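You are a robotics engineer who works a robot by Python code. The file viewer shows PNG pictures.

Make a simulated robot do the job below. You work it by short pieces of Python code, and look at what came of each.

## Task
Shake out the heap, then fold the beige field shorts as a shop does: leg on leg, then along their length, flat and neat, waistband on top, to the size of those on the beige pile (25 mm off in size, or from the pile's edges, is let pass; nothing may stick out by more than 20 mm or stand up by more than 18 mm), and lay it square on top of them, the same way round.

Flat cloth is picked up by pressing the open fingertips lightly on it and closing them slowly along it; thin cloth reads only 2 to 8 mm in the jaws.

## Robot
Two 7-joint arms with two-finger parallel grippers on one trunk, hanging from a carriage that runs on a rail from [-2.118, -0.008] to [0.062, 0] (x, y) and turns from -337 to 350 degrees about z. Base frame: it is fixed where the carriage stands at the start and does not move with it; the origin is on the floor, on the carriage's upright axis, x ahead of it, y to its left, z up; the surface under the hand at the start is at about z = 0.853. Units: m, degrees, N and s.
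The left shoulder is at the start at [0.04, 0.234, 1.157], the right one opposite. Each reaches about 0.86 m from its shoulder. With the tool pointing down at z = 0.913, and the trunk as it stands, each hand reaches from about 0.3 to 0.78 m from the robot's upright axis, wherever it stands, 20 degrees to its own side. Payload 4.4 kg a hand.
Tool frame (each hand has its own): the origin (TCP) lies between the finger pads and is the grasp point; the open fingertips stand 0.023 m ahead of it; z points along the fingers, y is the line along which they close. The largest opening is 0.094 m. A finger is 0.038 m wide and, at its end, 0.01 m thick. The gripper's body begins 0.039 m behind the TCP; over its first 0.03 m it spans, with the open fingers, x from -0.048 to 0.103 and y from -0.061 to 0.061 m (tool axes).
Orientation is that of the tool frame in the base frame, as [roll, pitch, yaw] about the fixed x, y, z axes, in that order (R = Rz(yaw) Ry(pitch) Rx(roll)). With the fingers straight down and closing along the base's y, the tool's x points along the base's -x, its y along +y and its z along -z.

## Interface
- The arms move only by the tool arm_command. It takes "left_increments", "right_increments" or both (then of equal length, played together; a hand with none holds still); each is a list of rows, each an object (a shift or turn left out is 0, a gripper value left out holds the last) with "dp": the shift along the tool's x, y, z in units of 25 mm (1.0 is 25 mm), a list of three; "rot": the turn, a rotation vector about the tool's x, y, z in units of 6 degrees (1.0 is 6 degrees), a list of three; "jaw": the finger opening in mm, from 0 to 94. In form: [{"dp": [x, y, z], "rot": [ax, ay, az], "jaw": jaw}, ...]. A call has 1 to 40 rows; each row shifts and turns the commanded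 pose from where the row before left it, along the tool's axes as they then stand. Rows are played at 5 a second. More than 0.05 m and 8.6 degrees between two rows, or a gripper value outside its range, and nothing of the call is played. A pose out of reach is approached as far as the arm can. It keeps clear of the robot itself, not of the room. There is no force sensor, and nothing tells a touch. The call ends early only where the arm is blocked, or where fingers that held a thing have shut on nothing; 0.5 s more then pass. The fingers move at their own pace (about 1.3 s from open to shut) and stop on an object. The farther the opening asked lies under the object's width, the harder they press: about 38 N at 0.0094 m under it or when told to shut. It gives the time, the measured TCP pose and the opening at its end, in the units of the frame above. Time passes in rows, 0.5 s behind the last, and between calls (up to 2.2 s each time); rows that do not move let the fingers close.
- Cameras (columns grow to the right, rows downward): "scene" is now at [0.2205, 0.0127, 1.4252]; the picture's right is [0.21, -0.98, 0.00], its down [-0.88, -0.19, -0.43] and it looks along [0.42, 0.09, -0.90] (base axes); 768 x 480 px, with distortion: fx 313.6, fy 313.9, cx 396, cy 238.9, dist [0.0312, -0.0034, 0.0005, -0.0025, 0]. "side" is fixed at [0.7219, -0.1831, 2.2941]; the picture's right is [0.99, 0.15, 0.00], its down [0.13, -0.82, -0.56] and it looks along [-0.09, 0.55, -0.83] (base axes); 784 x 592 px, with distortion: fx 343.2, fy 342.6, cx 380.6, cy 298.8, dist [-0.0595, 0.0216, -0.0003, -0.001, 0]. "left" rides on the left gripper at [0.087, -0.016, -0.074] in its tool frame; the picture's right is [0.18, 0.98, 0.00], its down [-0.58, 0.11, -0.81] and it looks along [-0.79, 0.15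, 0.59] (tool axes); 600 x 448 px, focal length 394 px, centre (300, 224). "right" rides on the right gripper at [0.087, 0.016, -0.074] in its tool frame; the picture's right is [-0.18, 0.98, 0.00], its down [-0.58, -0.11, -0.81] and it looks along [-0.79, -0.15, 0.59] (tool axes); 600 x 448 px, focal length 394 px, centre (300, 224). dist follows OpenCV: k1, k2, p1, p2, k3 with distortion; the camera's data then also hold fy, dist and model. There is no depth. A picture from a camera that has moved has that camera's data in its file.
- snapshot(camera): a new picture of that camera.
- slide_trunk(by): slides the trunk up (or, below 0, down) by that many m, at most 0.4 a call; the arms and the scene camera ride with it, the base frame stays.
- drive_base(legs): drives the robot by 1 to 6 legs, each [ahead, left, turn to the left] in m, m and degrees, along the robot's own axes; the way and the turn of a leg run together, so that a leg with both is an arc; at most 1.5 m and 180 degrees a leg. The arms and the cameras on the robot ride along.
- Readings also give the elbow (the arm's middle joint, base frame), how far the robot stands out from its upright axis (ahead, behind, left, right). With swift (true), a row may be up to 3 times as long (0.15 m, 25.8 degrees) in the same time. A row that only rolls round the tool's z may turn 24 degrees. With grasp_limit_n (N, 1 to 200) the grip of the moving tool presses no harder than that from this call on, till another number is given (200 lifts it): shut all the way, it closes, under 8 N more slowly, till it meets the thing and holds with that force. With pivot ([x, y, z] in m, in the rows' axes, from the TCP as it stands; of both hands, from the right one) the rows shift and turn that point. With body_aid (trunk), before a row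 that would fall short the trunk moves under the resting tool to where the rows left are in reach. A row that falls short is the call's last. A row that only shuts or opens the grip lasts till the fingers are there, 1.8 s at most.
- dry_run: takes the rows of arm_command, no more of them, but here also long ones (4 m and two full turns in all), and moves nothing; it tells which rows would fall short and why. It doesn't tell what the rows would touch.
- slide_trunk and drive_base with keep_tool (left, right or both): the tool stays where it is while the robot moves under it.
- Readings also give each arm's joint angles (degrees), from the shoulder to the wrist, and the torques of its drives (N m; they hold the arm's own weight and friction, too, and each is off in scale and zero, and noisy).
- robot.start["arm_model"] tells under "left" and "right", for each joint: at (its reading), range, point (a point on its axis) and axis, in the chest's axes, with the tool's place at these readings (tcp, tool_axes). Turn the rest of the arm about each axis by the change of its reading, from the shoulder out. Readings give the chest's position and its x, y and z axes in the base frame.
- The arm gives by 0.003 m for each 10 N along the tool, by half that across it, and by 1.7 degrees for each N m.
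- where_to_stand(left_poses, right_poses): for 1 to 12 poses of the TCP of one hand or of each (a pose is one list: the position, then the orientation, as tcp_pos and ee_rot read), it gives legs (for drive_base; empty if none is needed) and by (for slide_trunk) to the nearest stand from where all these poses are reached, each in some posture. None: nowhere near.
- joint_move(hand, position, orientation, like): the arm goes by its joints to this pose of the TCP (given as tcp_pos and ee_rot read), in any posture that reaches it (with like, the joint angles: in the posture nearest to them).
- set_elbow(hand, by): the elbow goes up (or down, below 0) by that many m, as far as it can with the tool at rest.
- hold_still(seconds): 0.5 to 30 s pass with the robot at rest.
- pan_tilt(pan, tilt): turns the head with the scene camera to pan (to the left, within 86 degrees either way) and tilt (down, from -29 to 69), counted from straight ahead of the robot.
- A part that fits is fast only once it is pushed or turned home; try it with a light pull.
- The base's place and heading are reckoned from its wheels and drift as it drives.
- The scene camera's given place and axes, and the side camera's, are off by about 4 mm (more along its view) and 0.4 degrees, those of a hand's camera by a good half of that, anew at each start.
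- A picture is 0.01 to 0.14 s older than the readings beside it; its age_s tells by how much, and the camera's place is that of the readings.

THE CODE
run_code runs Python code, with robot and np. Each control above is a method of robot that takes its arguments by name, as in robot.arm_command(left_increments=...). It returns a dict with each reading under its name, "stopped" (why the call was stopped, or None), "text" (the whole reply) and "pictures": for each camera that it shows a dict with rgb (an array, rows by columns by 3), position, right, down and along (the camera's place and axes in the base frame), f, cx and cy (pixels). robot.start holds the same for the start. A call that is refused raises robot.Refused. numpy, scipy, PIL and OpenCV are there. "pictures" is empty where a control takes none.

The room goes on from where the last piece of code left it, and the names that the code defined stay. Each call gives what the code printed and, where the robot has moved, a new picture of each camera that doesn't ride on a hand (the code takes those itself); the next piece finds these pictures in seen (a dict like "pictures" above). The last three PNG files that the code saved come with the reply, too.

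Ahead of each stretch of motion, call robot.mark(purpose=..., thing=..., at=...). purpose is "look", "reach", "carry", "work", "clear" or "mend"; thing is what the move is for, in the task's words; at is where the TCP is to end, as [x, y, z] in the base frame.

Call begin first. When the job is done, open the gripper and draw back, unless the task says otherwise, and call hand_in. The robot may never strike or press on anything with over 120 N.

Request:
begin()

```text
The code runs in /workdir/runs/start0.
time_s: 0.0
left_tcp_pos: [0.5474, 0.3044, 1.2213]
left_ee_rot: [-180.0, -0.1, -179.9]
left_grip_width: 0.0939
left_joint angles: [129.3, 43.8, -114.5, 84.7, 116.9, -97.0, 36.6]
left_joint torques: [20.17, -4.27, 7.45, -3.03, 0.05, -0.13, 0.14]
left_elbow: [0.273, 0.473, 1.33]
right_tcp_pos: [0.606, -0.1371, 1.2275]
right_ee_rot: [180.0, 0.1, -180.0]
right_grip_width: 0.0939
right_joint angles: [119.8, 21.0, -104.5, 66.8, 116.6, -98.1, 44.1]
right_joint torques: [19.92, -1.7, 7.28, -3.15, -0.04, 0.13, -0.16]
right_elbow: [0.3571, -0.34, 1.329]
trunk travel left (down, up): [-0.294, 0.476]
robot x, y, heading: [0.0013, 0.0039, 0.1]
stands out: [0.66, 0.09, 0.55, 0.42]
chest position: [0.0, 0.0, 1.1568]
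chest axes: [[1.0, 0.0, 0.0], [0.0, 1.0, 0.0], [0.0, 0.0, 1.0]]
head pan, tilt: [11.9, 64.5]
at 0 s; pictures: scene, side
```

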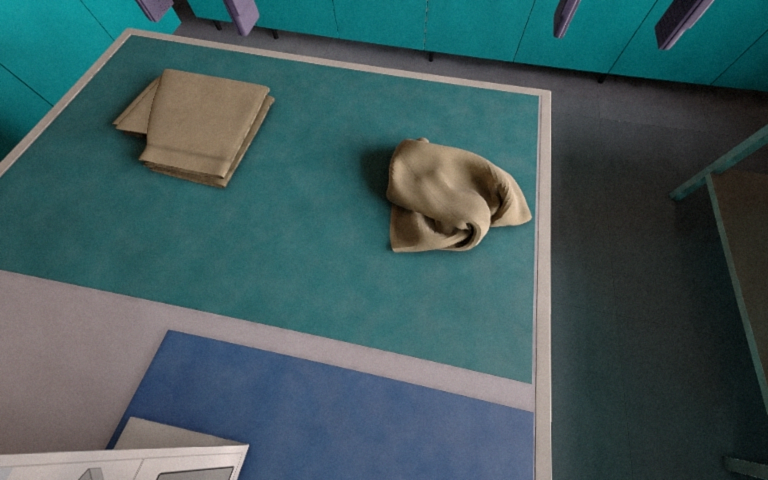

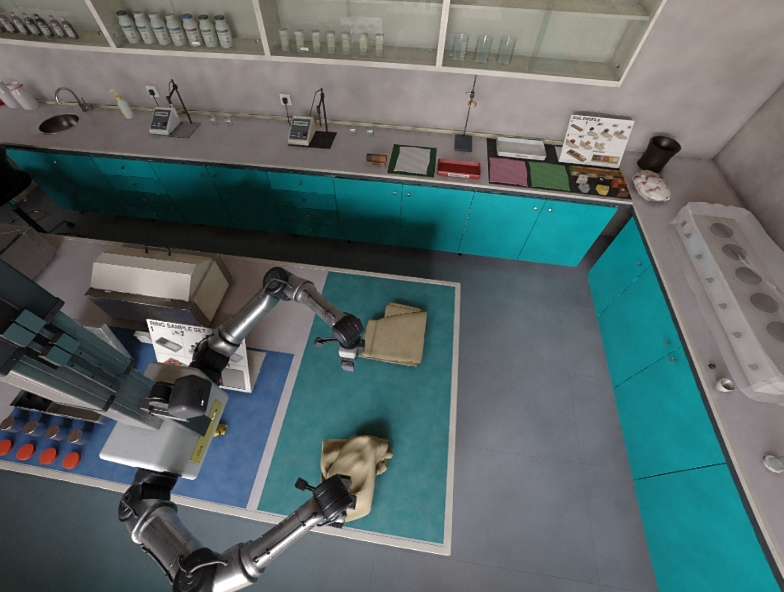

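```python
import numpy as np, cv2, json
from PIL import Image
from scipy.spatial.transform import Rotation as Rot
print(robot.start.keys())
for k,v in robot.start['pictures'].items():
    print(k,{a:(b if a!='rgb' else b.shape) for a,b in v.items()})
print(robot.start['arm_model'])
print([m for m in dir(robot) if not m.startswith('_')])
P={}
for c in ['scene','side','left','right']:
    r=robot.snapshot(camera=c)
    P[c]=r['pictures'][c]
    print(c,{a:(b if a!='rgb' else b.shape) for a,b in P[c].items()})
def up(img,box,s,name):
    x0,y0,x1,y1=box
    im=cv2.resize(img[y0:y1,x0:x1],None,fx=s,fy=s,interpolation=cv2.INTER_CUBIC)
    Image.fromarray(im).save(name)
Image.fromarray(np.hstack([P['left']['rgb'],P['right']['rgb']])).save('hands.png')
up(P['scene']['rgb'],(90,40,310,210),5,'pile.png')
up(P['scene']['rgb'],(350,110,560,280),5,'heap.png')
```

```text
dict_keys(['stopped', 'text', 'time_s', 'left_tcp_pos', 'left_ee_rot', 'left_grip_width', 'left_joint angles', 'left_joint torques', 'left_elbow', 'right_tcp_pos', 'right_ee_rot', 'right_grip_width', 'right_joint angles', 'right_joint torques', 'right_elbow', 'trunk travel left (down, up)', 'robot x, y, heading', 'stands out', 'chest position', 'chest axes', 'head pan, tilt', 'pictures', 'arm_model'])
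scene {'position': array([0.2205, 0.0127, 1.4252]), 'right': array([ 0.2058, -0.9786,  0.    ]), 'down': array([-0.8832, -0.1857, -0.4306]), 'along': array([ 0.4214,  0.0886, -0.9025]), 'f': 313.6, 'cx': 396.0, 'cy': 238.9, 'fy': 313.9, 'dist': array([ 0.0312, -0.0034,  0.0005, -0.0025,  0.    ]), 'model': 'radial', 'age_s': 0.082, 'rgb': (480, 768, 3)}
right {'position': array([ 0.5188, -0.1211,  1.3013]), 'right': array([1.857e-01, 9.826e-01, 2.000e-04]), 'down': array([ 0.5797, -0.1097,  0.8073]), 'along': array([ 0.7933, -0.1499, -0.59  ]), 'f': 394.2, 'cx': 300.0, 'cy': 224.0, 'age_s': 0.085, 'rgb': (448, 600, 3)}
left {'position': array([0.46  , 0.2886, 1.2942]), 'right': array([-1.847e-01,  9.828e-01, -2.000e-04]), 'down': array([0.5822, 0.1096, 0.8056]), 'along': array([ 0.7918,  0.1487, -0.5925]), 'f': 394.2, 'cx': 300.0, 'cy': 224.0, 'age_s': 0.088, 'rgb': (448, 600, 3)}
side {'position': array([ 0.7219, -0.1831,  2.2941]), 'right': array([0.988 , 0.1542, 0.    ]), 'down': array([ 0.1277, -0.818 , -0.5609]), 'along': array([-0.0865,  0.5542, -0.8279]), 'f': 343.2, 'cx': 380.6, 'cy': 298.8, 'fy': 342.6, 'dist': array([-0.0595,  0.0216, -0.0003, -0.001 ,  0.    ]), 'model': 'radial', 'age_s': 0.095, 'rgb': (592, 784, 3)}
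{'left': {'at': [129.26, 43.82, -114.46, 84.72, 116.86, -96.96, 36.62], 'range': [[-66.0, 170.0], [-23.0, 147.0], [-147.0, 147.0], [2.0, 144.0], [-164.0, 164.0], [-115.0, 115.0], [-172.0, 172.0]], 'point': [[0.04, 0.1614, 0.0], [0.04, 0.2344, 0.0], [0.1028, 0.3121, 0.0513], [0.2726, 0.4731, 0.1735], [0.371, 0.4351, 0.2], [0.5477, 0.3045, 0.2265], [0.5476, 0.3045, 0.1715]], 'axis': [[0.0, -1.0, 0.0], [-0.6329, 0.0, 0.7742], [-0.5586, -0.6925, -0.4566], [0.3541, 0.2987, -0.8862], [-0.7983, 0.5902, -0.12], [-0.5946, -0.804, 0.0012], [0.0017, 0.0002, 1.0]], 'slides': [False, False, False, False, False, False, False], 'tcp': [0.5474, 0.3044, 0.0645], 'tool_axes': [[-1.0, -0.0024, 0.0017], [-0.0024, 1.0, -0.0002], [-0.0017, -0.0002, -1.0]]}, 'right': {'at': [119.82, 20.98, -104.47, 66.77, 116.61, -98.14, 44.14], 'range': [[-66.0, 170.0], [-23.0, 147.0], [-147.0, 147.0], [2.0, 144.0], [-164.0, 164.0], [-115.0, 115.0], [-172.0, 172.0]], 'point': [[0.04, -0.1614, 0.0], [0.04, -0.2343, 0.0], [0.131, -0.2746, 0.0522], [0.3567, -0.3402, 0.1725], [0.4487, -0.2898, 0.2012], [0.6058, -0.1372, 0.2327], [0.6059, -0.1372, 0.1777]], 'axis': [[0.0, -1.0, 0.0], [0.4973, 0.0, -0.8676], [0.8101, -0.3581, 0.4643], [-0.4039, 0.2333, 0.8846], [0.7101, 0.6896, 0.1423], [0.6966, -0.7175, 0.0008], [0.0011, -0.0001, -1.0]], 'slides': [False, False, False, False, False, False, False], 'tcp': [0.606, -0.1372, 0.0707], 'tool_axes': [[-1.0, -0.0002, -0.0011], [-0.0002, 1.0, -0.0001], [0.0011, -0.0001, -1.0]]}}
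['Refused', 'start']
scene {'position': array([0.2205, 0.0127, 1.4252]), 'right': array([ 0.2058, -0.9786,  0.    ]), 'down': array([-0.8832, -0.1857, -0.4306]), 'along': array([ 0.4214,  0.0886, -0.9025]), 'f': 313.6, 'cx': 396.0, 'cy': 238.9, 'fy': 313.9, 'dist': array([ 0.0312, -0.0034,  0.0005, -0.0025,  0.    ]), 'model': 'radial', 'age_s': 0.082, 'rgb': (480, 768, 3)}
side {'position': array([ 0.7219, -0.1831,  2.2941]), 'right': array([0.988 , 0.1542, 0.    ]), 'down': array([ 0.1277, -0.818 , -0.5609]), 'along': array([-0.0865,  0.5542, -0.8279]), 'f': 343.2, 'cx': 380.6, 'cy': 298.8, 'fy': 342.6, 'dist': array([-0.0595,  0.0216, -0.0003, -0.001 ,  0.    ]), 'model': 'radial', 'age_s': 0.095, 'rgb': (592, 784, 3)}
left {'position': array([0.46  , 0.2886, 1.2942]), 'right': array([-1.847e-01,  9.828e-01, -2.000e-04]), 'down': array([0.5822, 0.1096, 0.8056]), 'along': array([ 0.7918,  0.1487, -0.5925]), 'f': 394.2, 'cx': 300.0, 'cy': 224.0, 'age_s': 0.088, 'rgb': (448, 600, 3)}
right {'position': array([ 0.5188, -0.1211,  1.3013]), 'right': array([1.857e-01, 9.826e-01, 2.000e-04]), 'down': array([ 0.5797, -0.1097,  0.8073]), 'along': array([ 0.7933, -0.1499, -0.59  ]), 'f': 394.2, 'cx': 300.0, 'cy': 224.0, 'age_s': 0.085, 'rgb': (448, 600, 3)}
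at 0 s; pictures: hands.png, pile.png, heap.png
```

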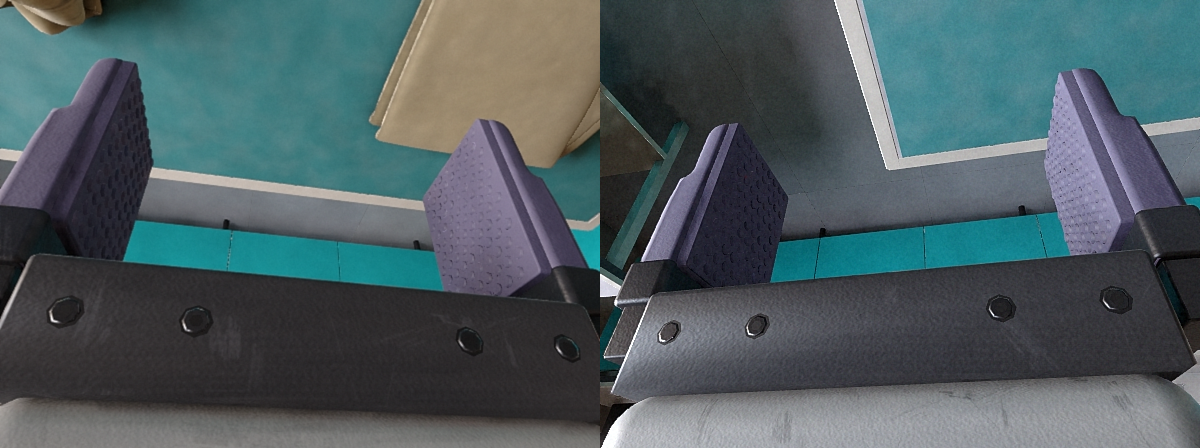

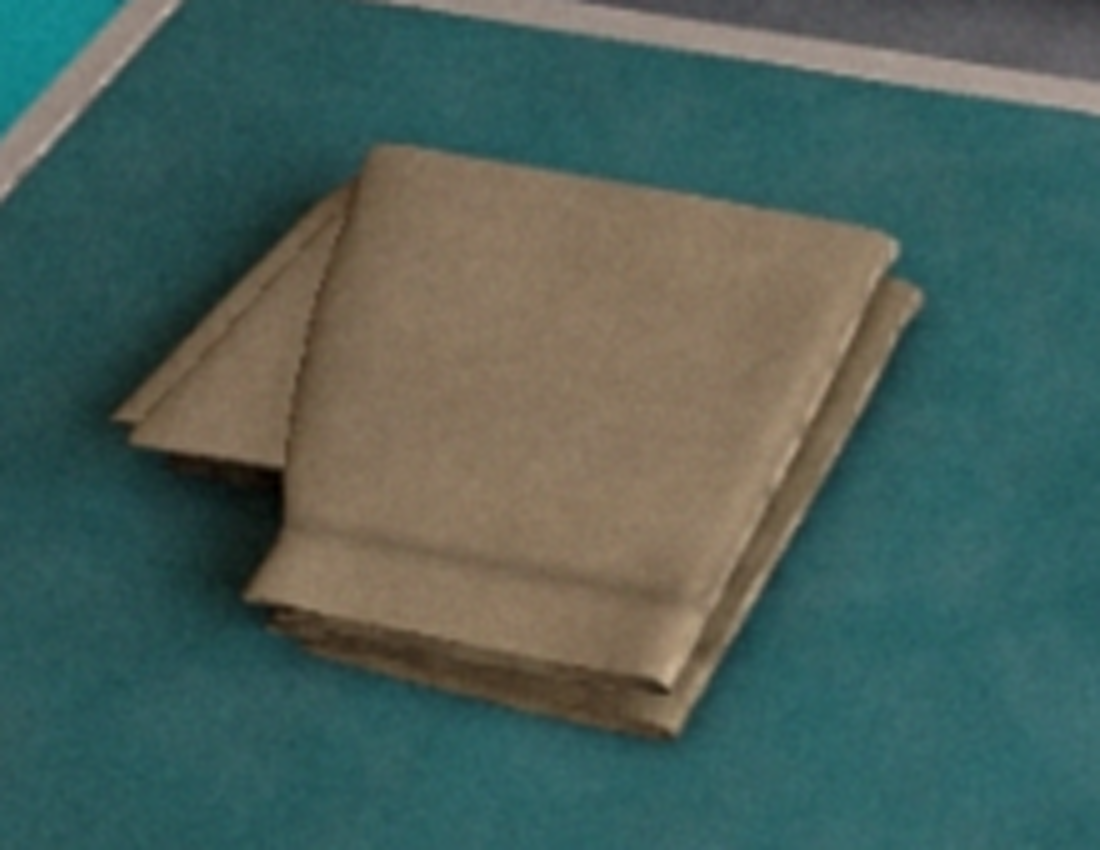

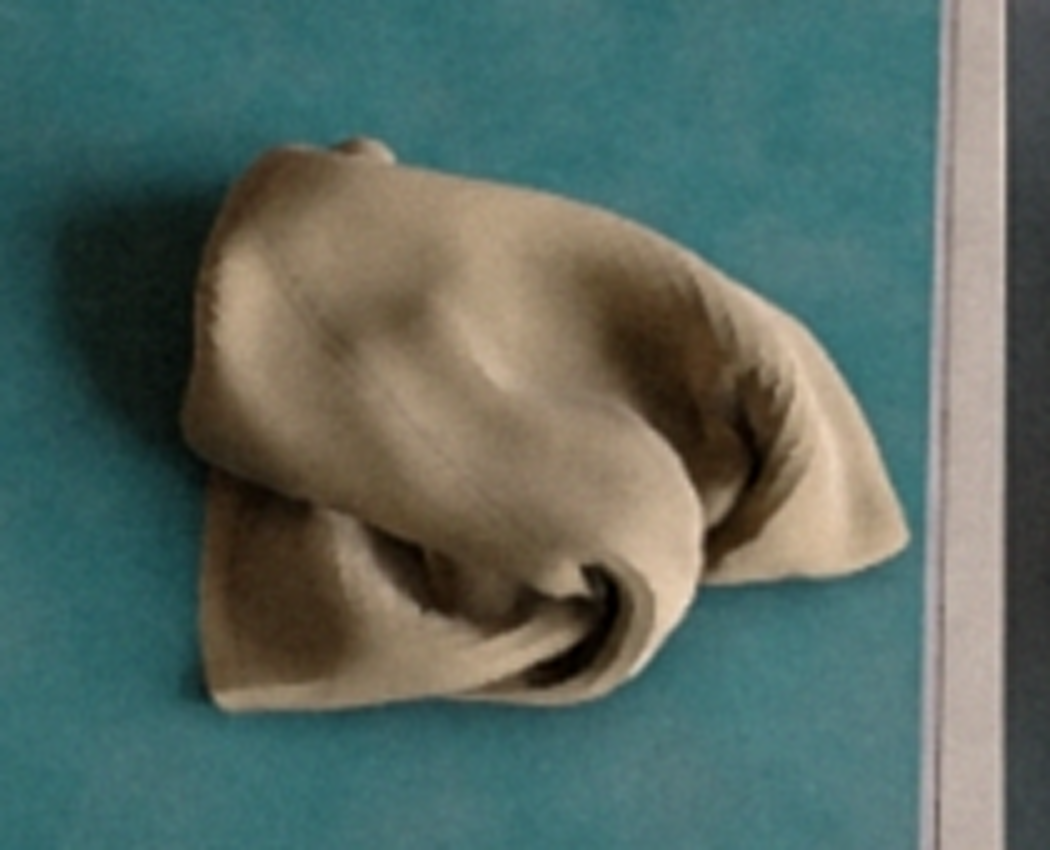

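```python
def Kof(p):
    return np.array([[p['f'],0,p['cx']],[0,p.get('fy',p['f']),p['cy']],[0,0,1.]]), np.array(p.get('dist',np.zeros(5)),float)
def Rof(p): return np.array([p['right'],p['down'],p['along']],float)
def proj(p,X):
    X=np.atleast_2d(np.array(X,float)); K,d=Kof(p)
    Xc=(X-p['position'])@Rof(p).T
    x=Xc[:,0]/Xc[:,2]; y=Xc[:,1]/Xc[:,2]; r2=x*x+y*y
    k=1+d[0]*r2+d[1]*r2**2+d[4]*r2**3
    xd=x*k+2*d[2]*x*y+d[3]*(r2+2*x*x); yd=y*k+d[2]*(r2+2*y*y)+2*d[3]*x*y
    uv=np.stack([K[0,0]*xd+K[0,2],K[1,1]*yd+K[1,2]],1)
    uv[Xc[:,2]<=0.01]=-1e4
    return uv
def ray(p,uv):
    K,d=Kof(p)
    n=cv2.undistortPoints(np.array(uv,float).reshape(-1,1,2),K,d).reshape(-1,2)
    v=np.c_[n,np.ones(len(n))]@Rof(p)
    return v/np.linalg.norm(v,axis=1,keepdims=True)
def onz(p,uv,z):
    v=ray(p,uv); t=(z-p['position'][2])/v[:,2]
    return p['position']+v*t[:,None]
def tri(obs):
    A=np.zeros((3,3));b=np.zeros(3)
    for p,uv in obs:
        v=ray(p,uv)[0]; M=np.eye(3)-np.outer(v,v); A+=M; b+=M@p['position']
    X=np.linalg.solve(A,b)
    return X,[np.round(proj(p,X)[0]-uv,1) for p,uv in obs]
ZT=0.853
def ortho(p,z=ZT,xr=(0.2,1.0),yr=(-0.45,0.75),res=0.001,grid=0.05,gain=1.0):
    xs=np.arange(xr[1],xr[0],-res); ys=np.arange(yr[1],yr[0],-res)
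    Y,X=np.meshgrid(ys,xs)
    uv=proj(p,np.c_[X.ravel(),Y.ravel(),np.full(X.size,z)]).astype(np.float32)
    im=cv2.remap(p['rgb'],uv[:,0].reshape(X.shape),uv[:,1].reshape(X.shape),cv2.INTER_CUBIC)
    im=np.clip(im.astype(float)*gain,0,255).astype(np.uint8)
    if grid:
        ov=im.copy()
        for x in np.arange(np.ceil(xr[0]/grid)*grid,xr[1],grid):
            r=int(round((xr[1]-x)/res)); cv2.line(ov,(0,r),(im.shape[1],r),(255,255,255),1)
        for y in np.arange(np.ceil(yr[0]/grid)*grid,yr[1],grid):
            c=int(round((yr[1]-y)/res)); cv2.line(ov,(c,0),(c,im.shape[0]),(255,255,255),1)
        im=cv2.addWeighted(ov,0.22,im,0.78,0)
        for x in np.arange(np.ceil(xr[0]/grid)*grid,xr[1],grid):
            r=int(round((xr[1]-x)/res)); cv2.putText(im,'%.2f'%x,(2,r-2),0,0.42,(255,255,0),1,cv2.LINE_AA)
        for y in np.arange(np.ceil(yr[0]/grid)*grid,yr[1],grid):
            c=int(round((yr[1]-y)/res)); cv2.putText(im,'%.2f'%y,(c-16,12),0,0.4,(255,255,0),1,cv2.LINE_AA)
    return im
def save(im,n): Image.fromarray(im).save(n)
save(ortho(P['scene'],gain=1.3,xr=(0.1,1.0),yr=(-0.45,0.85)),'o1.png')
save(ortho(P['side'],xr=(0.1,1.0),yr=(-0.45,0.85)),'o2.png')
up(P['side']['rgb'],(290,280,470,550),4,'s.png')
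print(tri([(P['scene'],(551,90)),(P['side'],(450,555))]))
print(tri([(P['scene'],(129,28)),(P['side'],(461,283))]))
P0=dict(P)
```

```text
(array([ 0.97035946, -0.23204231,  0.8643482 ]), [array([0.6, 0.2]), array([ 0.2, -0.5])])
(array([0.97363811, 0.93873647, 0.8586159 ]), [array([-1.3, -0.3]), array([0.2, 0.5])])
at 0 s; pictures: o1.png, o2.png, s.png
```

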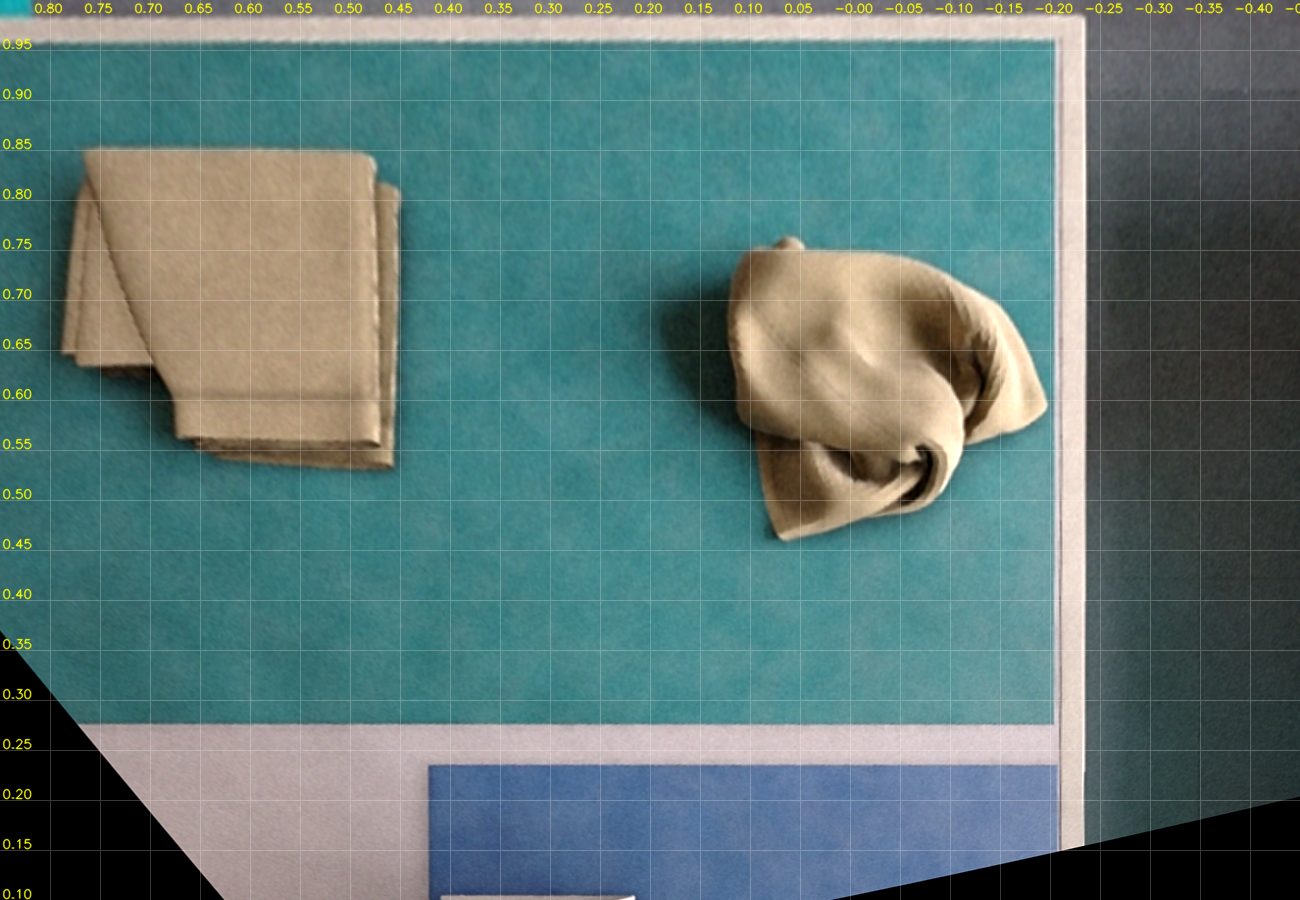

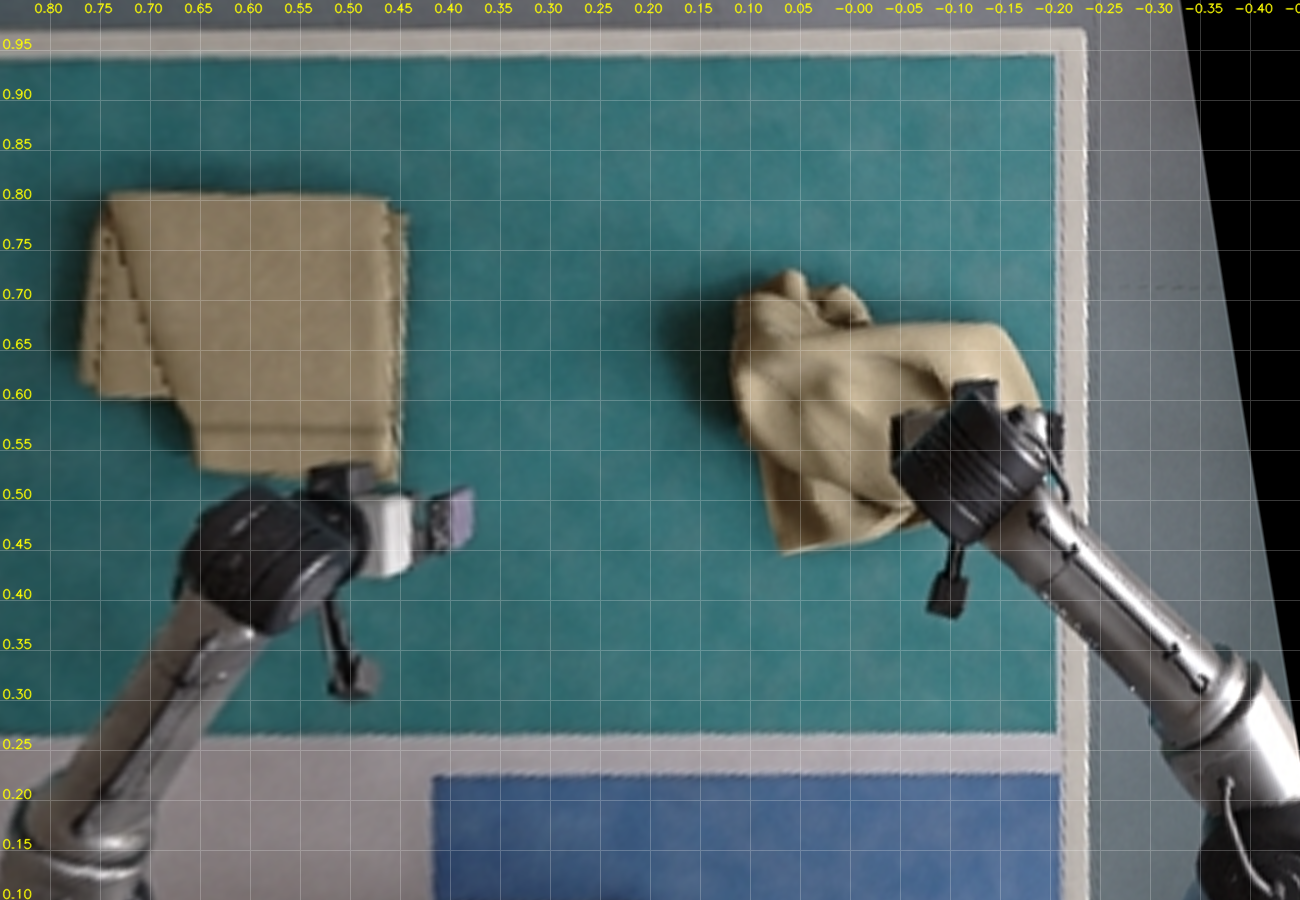

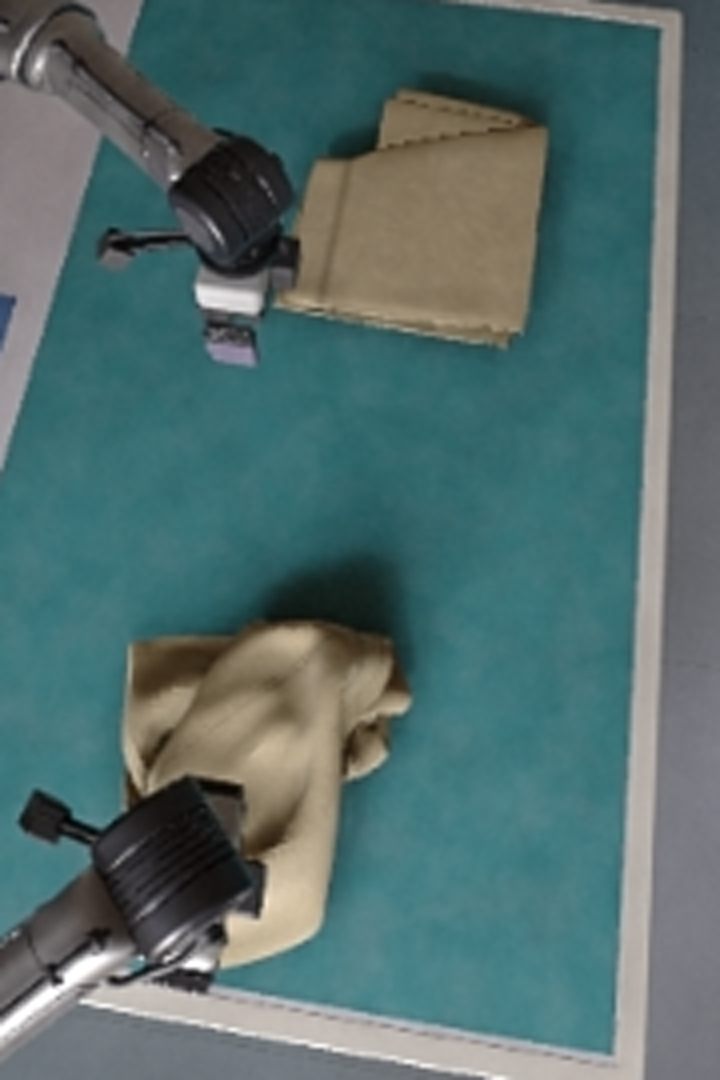

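```python
def snap(c,n=1):
    ps=[robot.snapshot(camera=c)['pictures'][c] for _ in range(n)]
    p=dict(ps[-1]); p['rgb']=np.clip(np.mean([q['rgb'].astype(float) for q in ps],0)+0.5,0,255).astype(np.uint8)
    return p
def upg(p,box,s,name=None,gamma=0.75,sharp=0.8,ticks=20):
    img=p['rgb']; x0,y0,x1,y1=box
    im=cv2.resize(img[y0:y1,x0:x1].astype(np.float32),None,fx=s,fy=s,interpolation=cv2.INTER_LANCZOS4)
    im=im+sharp*(im-cv2.GaussianBlur(im,(0,0),s*1.2))
    im=(np.clip(im,0,255)/255)**gamma*255
    im=np.ascontiguousarray(im.astype(np.uint8))
    if ticks:
        for x in range((x0//ticks+1)*ticks,x1,ticks):
            c=int((x-x0+0.5)*s); cv2.line(im,(c,0),(c,8),(255,255,0),1); cv2.putText(im,str(x),(c-14,22),0,0.42,(255,255,0),1,cv2.LINE_AA)
        for y in range((y0//ticks+1)*ticks,y1,ticks):
            r=int((y-y0+0.5)*s); cv2.line(im,(0,r),(8,r),(255,255,0),1); cv2.putText(im,str(y),(10,r+4),0,0.42,(255,255,0),1,cv2.LINE_AA)
    if name: save(im,name)
    return im
for c in ['scene','side','left']: P0[c]=snap(c,8)
upg(P0['scene'],(370,120,545,265),7,'heap.png',gamma=0.65)
upg(P0['side'],(305,420,410,530),9,'heap2.png')
upg(P0['scene'],(100,55,290,200),6,'pile.png',gamma=0.65);
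```

```text
at 0 s; pictures: heap.png, heap2.png, pile.png
```

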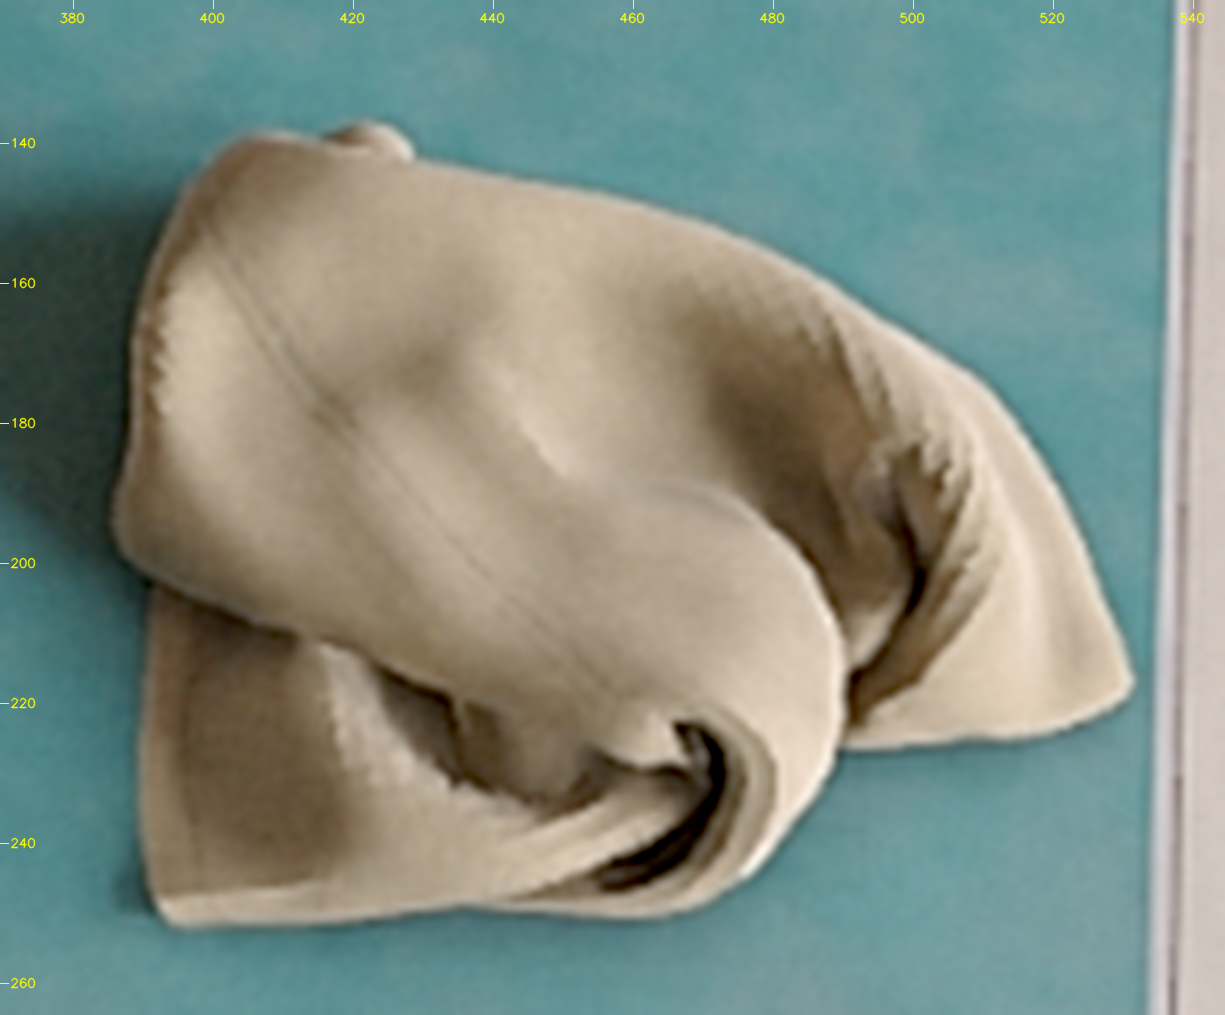

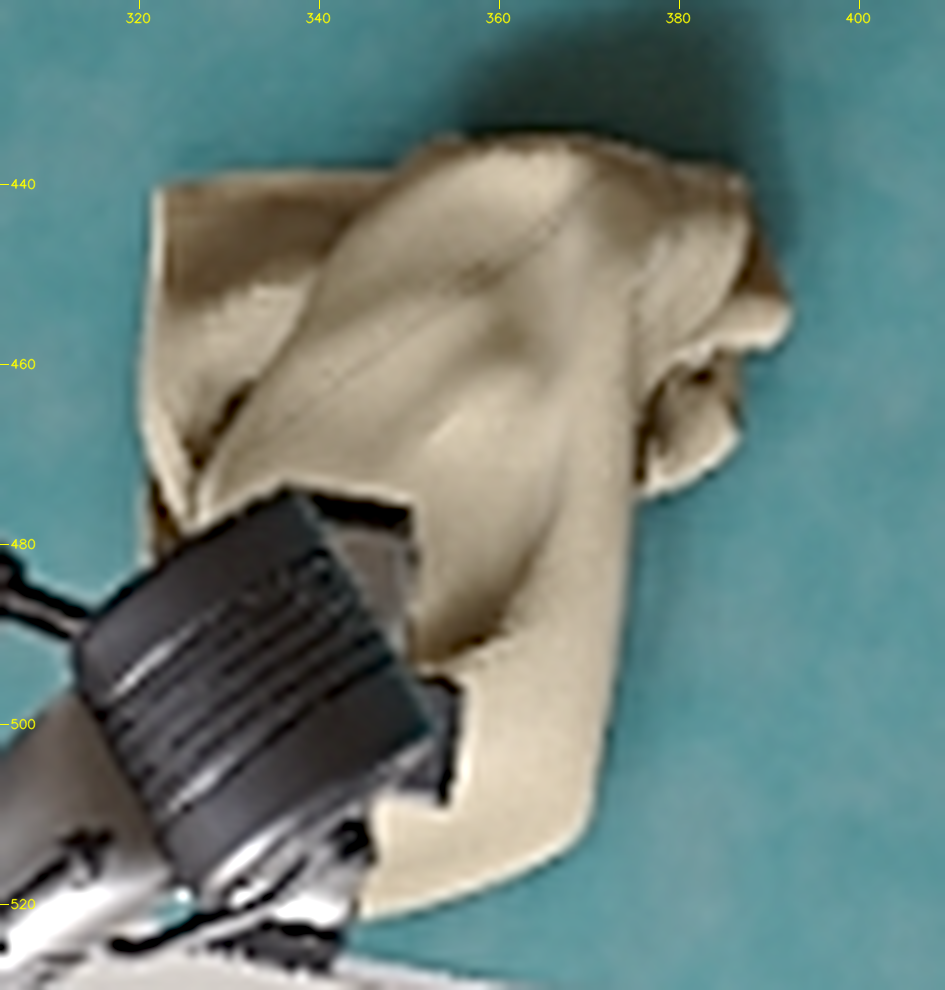

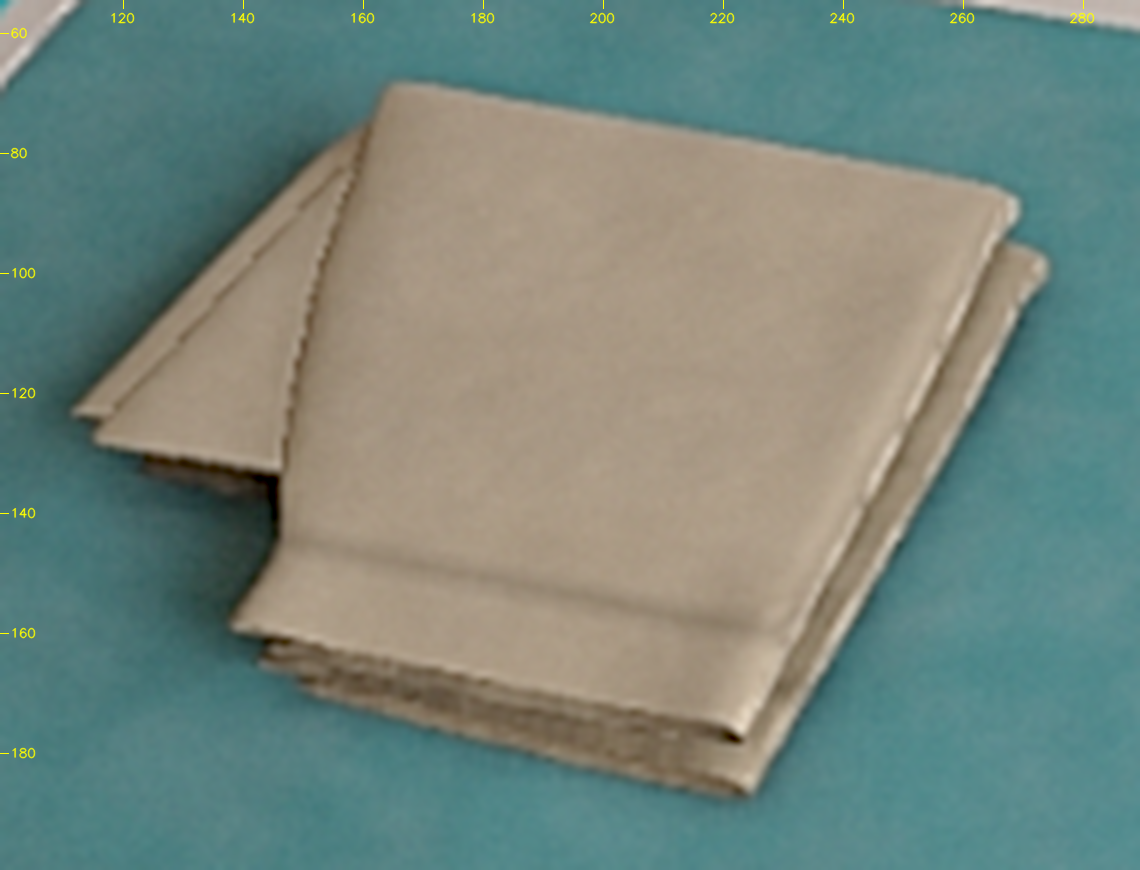

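```python
from scipy.interpolate import PchipInterpolator, CubicSpline
from scipy.spatial.transform import Slerp, RotationSpline
from scipy.optimize import least_squares
AM=robot.start['arm_model']
ST=dict(robot.start)
def upd(r):
    for k,v in r.items():
        if k not in('pictures','text'): ST[k]=v
    return r
def pose(h): return np.array(ST[h+'_tcp_pos'],float), Rot.from_euler('xyz',ST[h+'_ee_rot'],degrees=True)
R0=Rot.from_matrix(np.diag([-1,1,-1.]))
def ori(psi,fwd=0,side=0):
    # psi: heading the hand camera looks to; fwd: fingers lean to that heading; side: fingers lean to its left
    return Rot.from_euler('z',psi,degrees=True)*Rot.from_euler('x',side,degrees=True)*Rot.from_euler('y',-fwd,degrees=True)*R0
def lean(R,az,deg):
    a=np.radians(az); return Rot.from_rotvec(np.radians(deg)*np.array([np.sin(a),-np.cos(a),0]))*R
def fk(h,q,allp=False):
    m=AM[h]; R=np.eye(3); t=np.zeros(3); pts=[]
    for i in range(7):
        a=np.array(m['axis'][i]); a=a/np.linalg.norm(a); p=np.array(m['point'][i])
        pts.append(R@p+t)
        Ri=cv2.Rodrigues(a*np.radians(q[i]-m['at'][i]))[0]
        t=R@(p-Ri@p)+t; R=R@Ri
    T=R@np.array(m['tcp'])+t; Rt=R@np.array(m['tool_axes']).T
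    return (T,Rt,np.array(pts)) if allp else (T,Rt)
def chest(): return np.array(ST['chest position'],float), np.array(ST['chest axes'],float).T
def mkchest(x,hd,z=1.157): return np.array([x,0,z]),Rot.from_euler('z',hd,degrees=True).as_matrix()
def ik(h,p,R,q0=None,ch=None,w=0.0003):
    c,C=ch or chest(); pl=C.T@(np.array(p)-c); Rl=C.T@R.as_matrix()
    q0=np.array(ST[h+'_joint angles'] if q0 is None else q0,float); rg=np.array(AM[h]['range'])
    def f(q):
        T,Rt=fk(h,q); return np.r_[(T-pl),0.2*cv2.Rodrigues(Rl.T@Rt)[0].ravel(),w*np.radians(q-q0)]
    s=least_squares(f,np.clip(q0,rg[:,0]+2.1,rg[:,1]-2.1),bounds=(rg[:,0]+2,rg[:,1]-2),x_scale=50,max_nfev=60)
    e=f(s.x); return s.x,np.linalg.norm(e[:3]),np.degrees(np.linalg.norm(e[3:6])/0.2)
JAW={'left':94.,'right':94.}
CMD={h:pose(h) for h in JAW}
def ease(u,a=0.25):
    u=np.asarray(u,float); v=1/(1-a)
    return np.where(u<a,v*u*u/(2*a),np.where(u>1-a,1-v*(1-u)**2/(2*a),v*(u-a/2)))
def path(h,wps,n,ts=None,a=0.25,start=None):
    # wps: (pos, rot or None, jaw or None); gives n poses along a smooth curve
    p,R,j=start or (*CMD[h],JAW[h]); ps=[p];Rs=[R];js=[j]
    for w in wps:
        ps.append(np.array(w[0],float) if w[0] is not None else ps[-1]); Rs.append(w[1] if len(w)>1 and w[1] is not None else Rs[-1]); js.append(w[2] if len(w)>2 and w[2] is not None else js[-1])
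    ps=np.array(ps)
    if ts is None:
        d=[max(np.linalg.norm(ps[i+1]-ps[i])/0.05,np.degrees((Rs[i].inv()*Rs[i+1]).magnitude())/8.6,1e-3) for i in range(len(ps)-1)]
        ts=np.cumsum(d)
    ts=np.r_[0,ts]/ts[-1]
    u=np.arange(1,n+1)/n
    if a: u=np.clip(ease(u,a),0,1)
    pp=PchipInterpolator(ts,ps)(u); RR=Slerp(ts,Rot.concatenate(Rs))(u); jj=np.interp(u,ts,js)
    return [(pp[i],RR[i],jj[i]) for i in range(n)]
def rows(h,tr):
    p,R=CMD[h]; j=JAW[h]; out=[]
    for q,Q,k in tr:
        r={'dp':[float(x) for x in R.inv().apply(q-p)/0.025],'rot':[float(x) for x in (R.inv()*Q).as_rotvec(degrees=True)/6]}
        if abs(k-j)>1e-6: r['jaw']=float(k)
        out.append(r); p,R,j=q,Q,k
    return out
def status():
    for h in JAW:
        p,R=pose(h); print(h,np.round(p,4),'err',np.round((p-CMD[h][0])*1000,1),'mm',round(np.degrees((R.inv()*CMD[h][1]).magnitude()),1),'deg; grip',ST[h+'_grip_width'],'q',ST[h+'_joint angles'],'tq',ST[h+'_joint torques'],'elbow',ST[h+'_elbow'])
    print('t',ST['time_s'],'chest',ST['chest position'],ST['robot x, y, heading'],'stopped',ST.get('stopped'))
def sync():
    for h in JAW: CMD[h]=pose(h)
def go(L=None,R=None,dry=False,quiet=False,**kw):
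    args={}; trs={'left':L,'right':R}
    for h,tr in trs.items():
        if tr:
            rr=rows(h,tr); args[h+'_increments']=rr
            if dry: print(h,len(rr),'rows; max step mm',round(max(np.linalg.norm(r['dp']) for r in rr)*25,1),'deg',round(max(np.linalg.norm(r['rot']) for r in rr)*6,1))
    if dry:
        r=robot.dry_run(**args); print(r['text']); return r
    r=upd(robot.arm_command(**args,**kw))
    for h,tr in trs.items():
        if tr: CMD[h]=(tr[-1][0],tr[-1][1]); JAW[h]=tr[-1][2]
    if not quiet or r['stopped']: status()
    if r['stopped']: print(r['text']); sync()
    return r
for n,(a,b) in dict(farL=((164,68),(426.7,312)),farR=((269,88),(421,363.7)),waistL=((138,159),(369,320)),hem=((115,128),(386.5,305)),hem2=((111,123),(389.5,302.5)),A=((393,252),(322,440.5)),lobe=((422,137),(392,455)),seam=((416,178),(358,450))).items():
    print(n,tri([(P0['scene'],a),(P0['side'],b)]))
print(onz(P0['scene'],[(531,217),(393,252),(470,230)],ZT+0.005))
q=np.array(AM['left']['at']); 
for e in [2,5,10,20]:
    q[3]=e; T,Rt,pts=fk('left',q,True); print(e,np.linalg.norm(pts[5]-pts[1]))
print(ori(0,30).apply([0,0,1]),ori(0,0,30).apply([0,0,1]),lean(R0,90,30).apply([0,0,1]))
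```

```text
farL (array([0.80598375, 0.71374894, 0.89386297]), [array([0.6, 0.1]), array([-0.1, -0.2])])
farR (array([0.80327525, 0.44604183, 0.88875485]), [array([0.9, 0.2]), array([-0.1, -0.5])])
waistL (array([0.53951209, 0.62718885, 0.89279549]), [array([0.5, 0. ]), array([-0.1, -0.1])])
hem (array([0.60915848, 0.72609594, 0.88846905]), [array([0., 0.]), array([-0., -0.])])
hem2 (array([0.62139221, 0.74384594, 0.887313  ]), [array([0.1, 0. ]), array([-0., -0.])])
A (array([0.4498465 , 0.06584986, 0.87297138]), [array([0.5, 0.2]), array([ 0.1, -0.3])])
lobe (array([0.72983809, 0.05627788, 0.88770911]), [array([1.7, 0.6]), array([ 0.2, -1.1])])
seam (array([0.60019213, 0.04896059, 0.91102471]), [array([1.3, 0.5]), array([ 0.2, -0.8])])
[[ 0.59185704 -0.19448274  0.858     ]
 [ 0.45624921  0.06828649  0.858     ]
 [ 0.53587532 -0.07462384  0.858     ]]
2 0.7009003783107217
5 0.7019815849385692
10 0.7027194283248381
20 0.7002025957066325
[ 0.5        0.        -0.8660254] [ 0.         0.5       -0.8660254] [ 3.06161700e-17  5.00000000e-01 -8.66025404e-01]
at 0 s; pictures: none, as the robot has not moved
```

```python
L=path('left',[((0.51,0.17,1.08),ori(-65,-10),70)],13)
R=path('right',[((0.60,-0.17,1.08),ori(75,-20),70)],13)
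go(L,R,dry=True)
for h,t in(('left',L),('right',R)): print(ik(h,t[-1][0],t[-1][1]))
```

```text
left 13 rows; max step mm 20.4 deg 6.7
right 13 rows; max step mm 15.5 deg 7.9
every row is in reach
(array([ 110.71409265,   34.27779343, -105.11752487,  100.4788903 ,
        105.90320542,  -94.0276649 ,   -1.91664435]), np.float64(6.702967181995522e-08), np.float64(0.0))
(array([ 107.89671958,   22.00377427, -107.97117934,   75.91153997,
        100.42956287, -101.89323432,  -25.17353957]), np.float64(7.301636321215893e-08), np.float64(0.0))
at 0 s; pictures: scene, side
```

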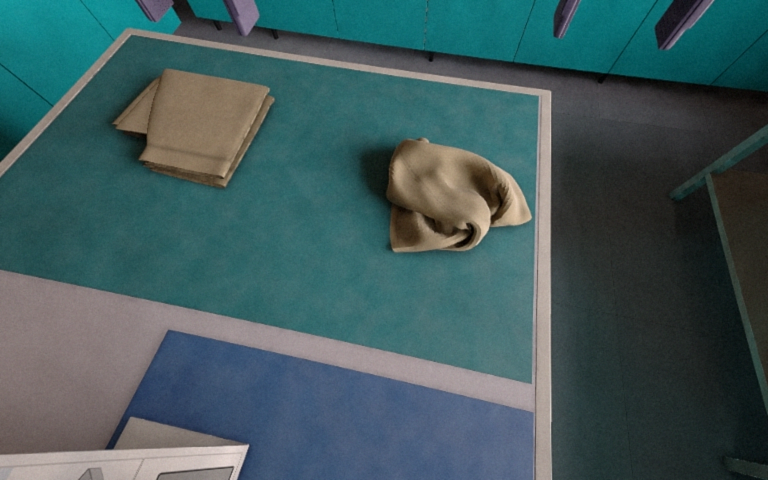

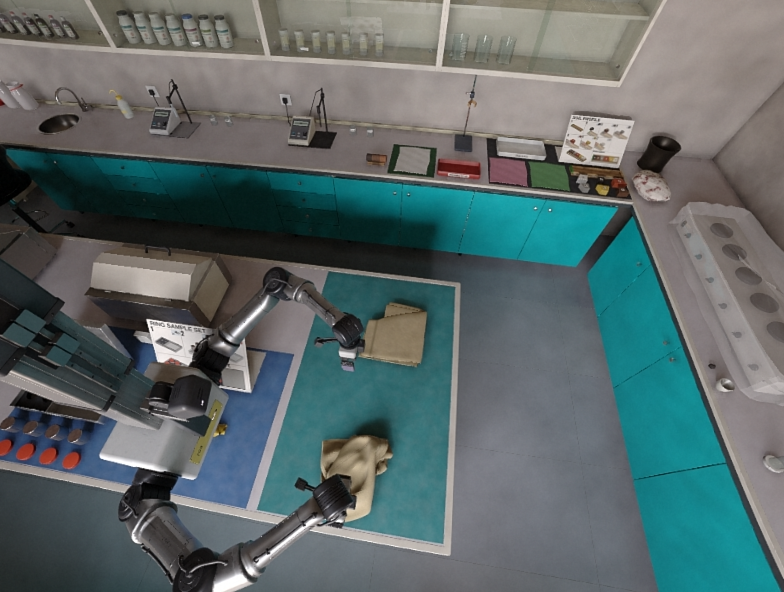

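```python
L=path('left',[((0.51,0.17,1.08),ori(-65,-10))],13)
R=path('right',[((0.60,-0.17,1.08),ori(75,-20))],13)
robot.mark(purpose='reach',thing='heap of beige field shorts',at=[0.60,-0.17,1.08])
go(L,R)
P1={c:snap(c,4) for c in['left','right','scene','side']}
def rot180(p,s=2,name=None,gamma=0.8,box=None):
    return upg(p,box or (0,0,600,300),s,name,gamma=gamma,sharp=0.4,ticks=50)
rot180(P1['left'],2,'l.png'); rot180(P1['right'],2,'r.png');
```

```text
left [0.5102 0.1699 1.08  ] err [ 0.2 -0.1  0. ] mm 0.2 deg; grip 0.0939 q [115.0, 33.0, -111.3, 100.4, 109.0, -89.9, -3.2] tq [22.1, -0.36, 7.6, -1.98, 0.26, -0.39, 0.06] elbow [0.3439, 0.414, 1.286]
right [ 0.6002 -0.1703  1.0802] err [ 0.2 -0.3  0.2] mm 0.1 deg; grip 0.0939 q [108.3, 22.0, -108.6, 75.9, 100.9, -101.4, -25.3] tq [20.51, -1.13, 7.51, -2.23, -0.26, 0.01, -0.15] elbow [0.384, -0.347, 1.26]
t 3.0 chest [-0.0001, 0.0, 1.1572] [0.0013, 0.0039, 0.1] stopped None
at 3 s; pictures: scene, side, l.png, r.png
```

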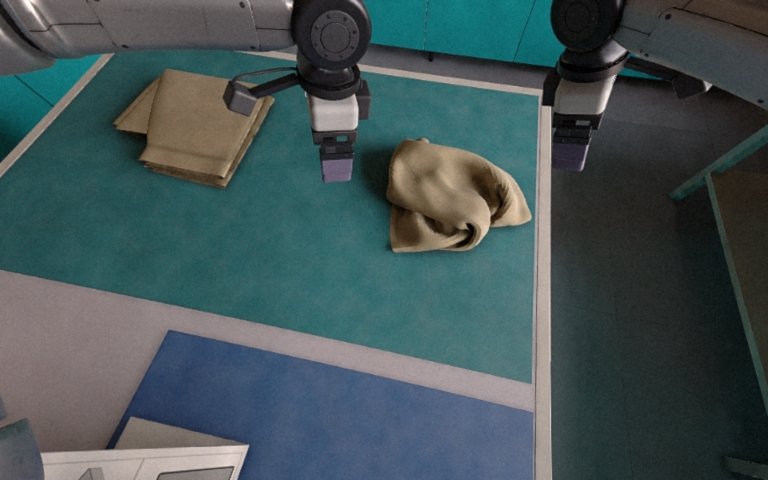

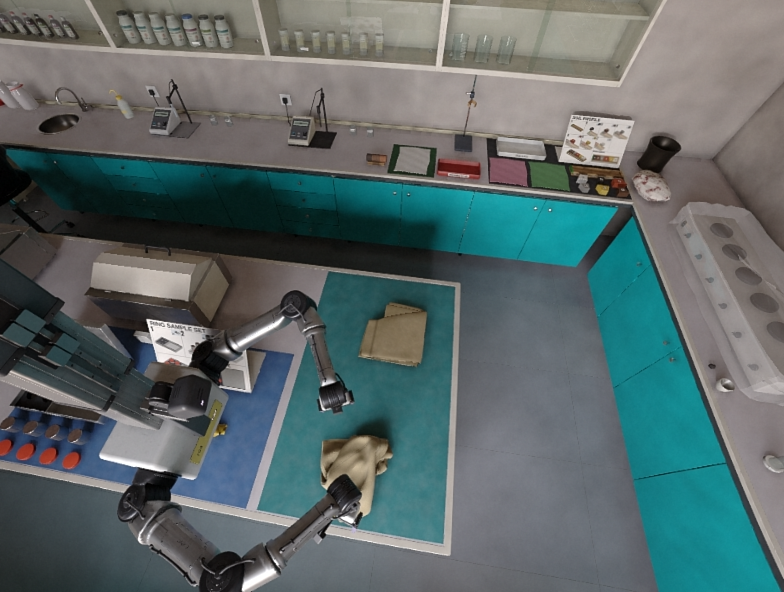

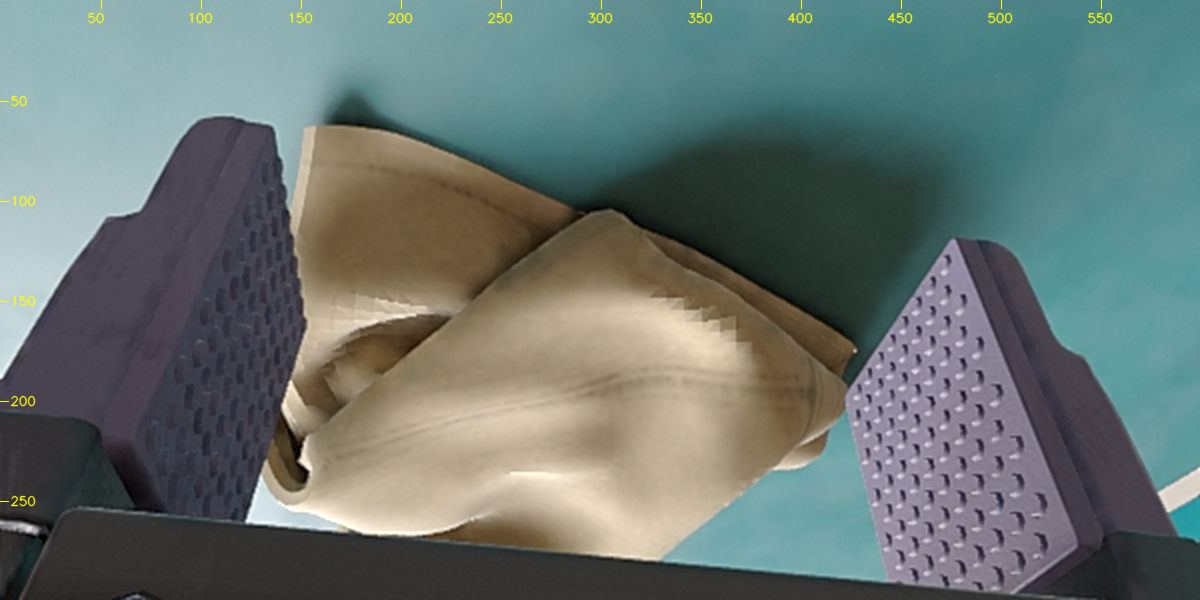

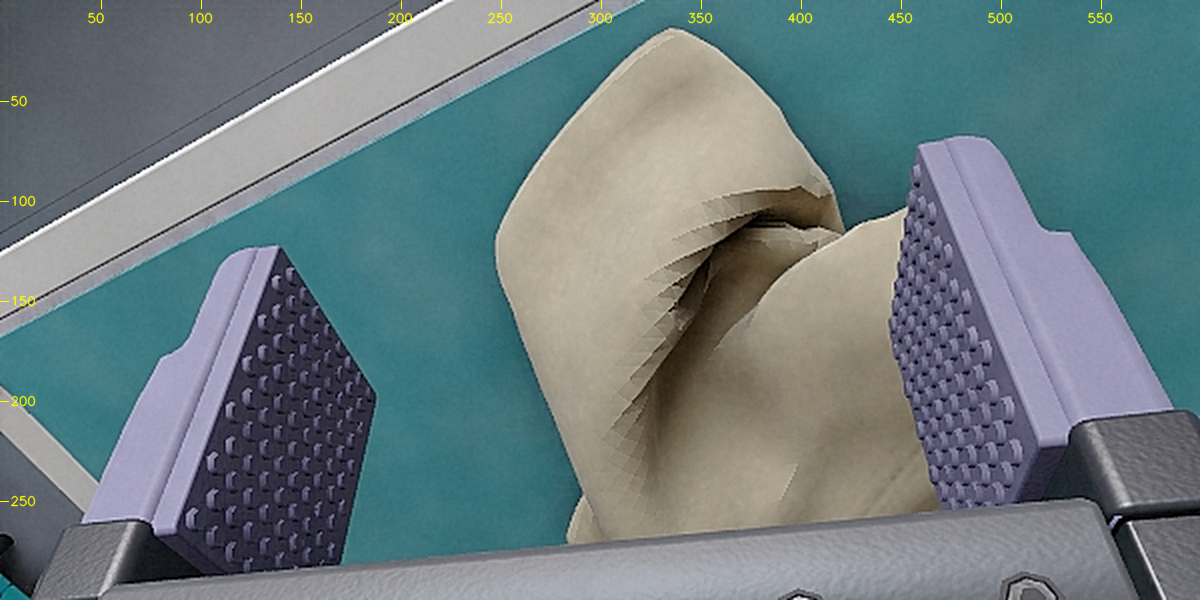

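```python
upg(P0['left'],(0,0,130,70),9,'a.png',gamma=0.6,sharp=0.4)
P1['side']=snap('side',16)
upg(P1['side'],(350,425,405,485),16,'b.png',gamma=0.8,sharp=1.0,ticks=10)
upg(P1['left'],(290,90,450,290),5,'c.png',gamma=0.6,sharp=0.4)
print(tri([(P1['left'],(153,63)),(P0['scene'],(393,252))]))
print(tri([(P1['right'],(337,15)),(P0['scene'],(531,217))]))
print(tri([(P1['left'],(428,175)),(P0['side'],(387,439))]))
print(tri([(P1['left'],(305,105)),(P0['scene'],(387,197))]))
```

```text
(array([0.45210859, 0.06974155, 0.86121402]), [array([2. , 4.3]), array([-1.2,  1.1])])
(array([ 0.57836999, -0.18789451,  0.87775585]), [array([-0.3,  1.3]), array([0.3, 0.3])])
(array([0.70390243, 0.11607441, 0.86222769]), [array([-4.1,  0.7]), array([ 0.7, -0.8])])
(array([0.5692745 , 0.10828367, 0.86429225]), [array([2.4, 5.6]), array([-1.3,  1.9])])
at 3 s; pictures: a.png, b.png, c.png
```

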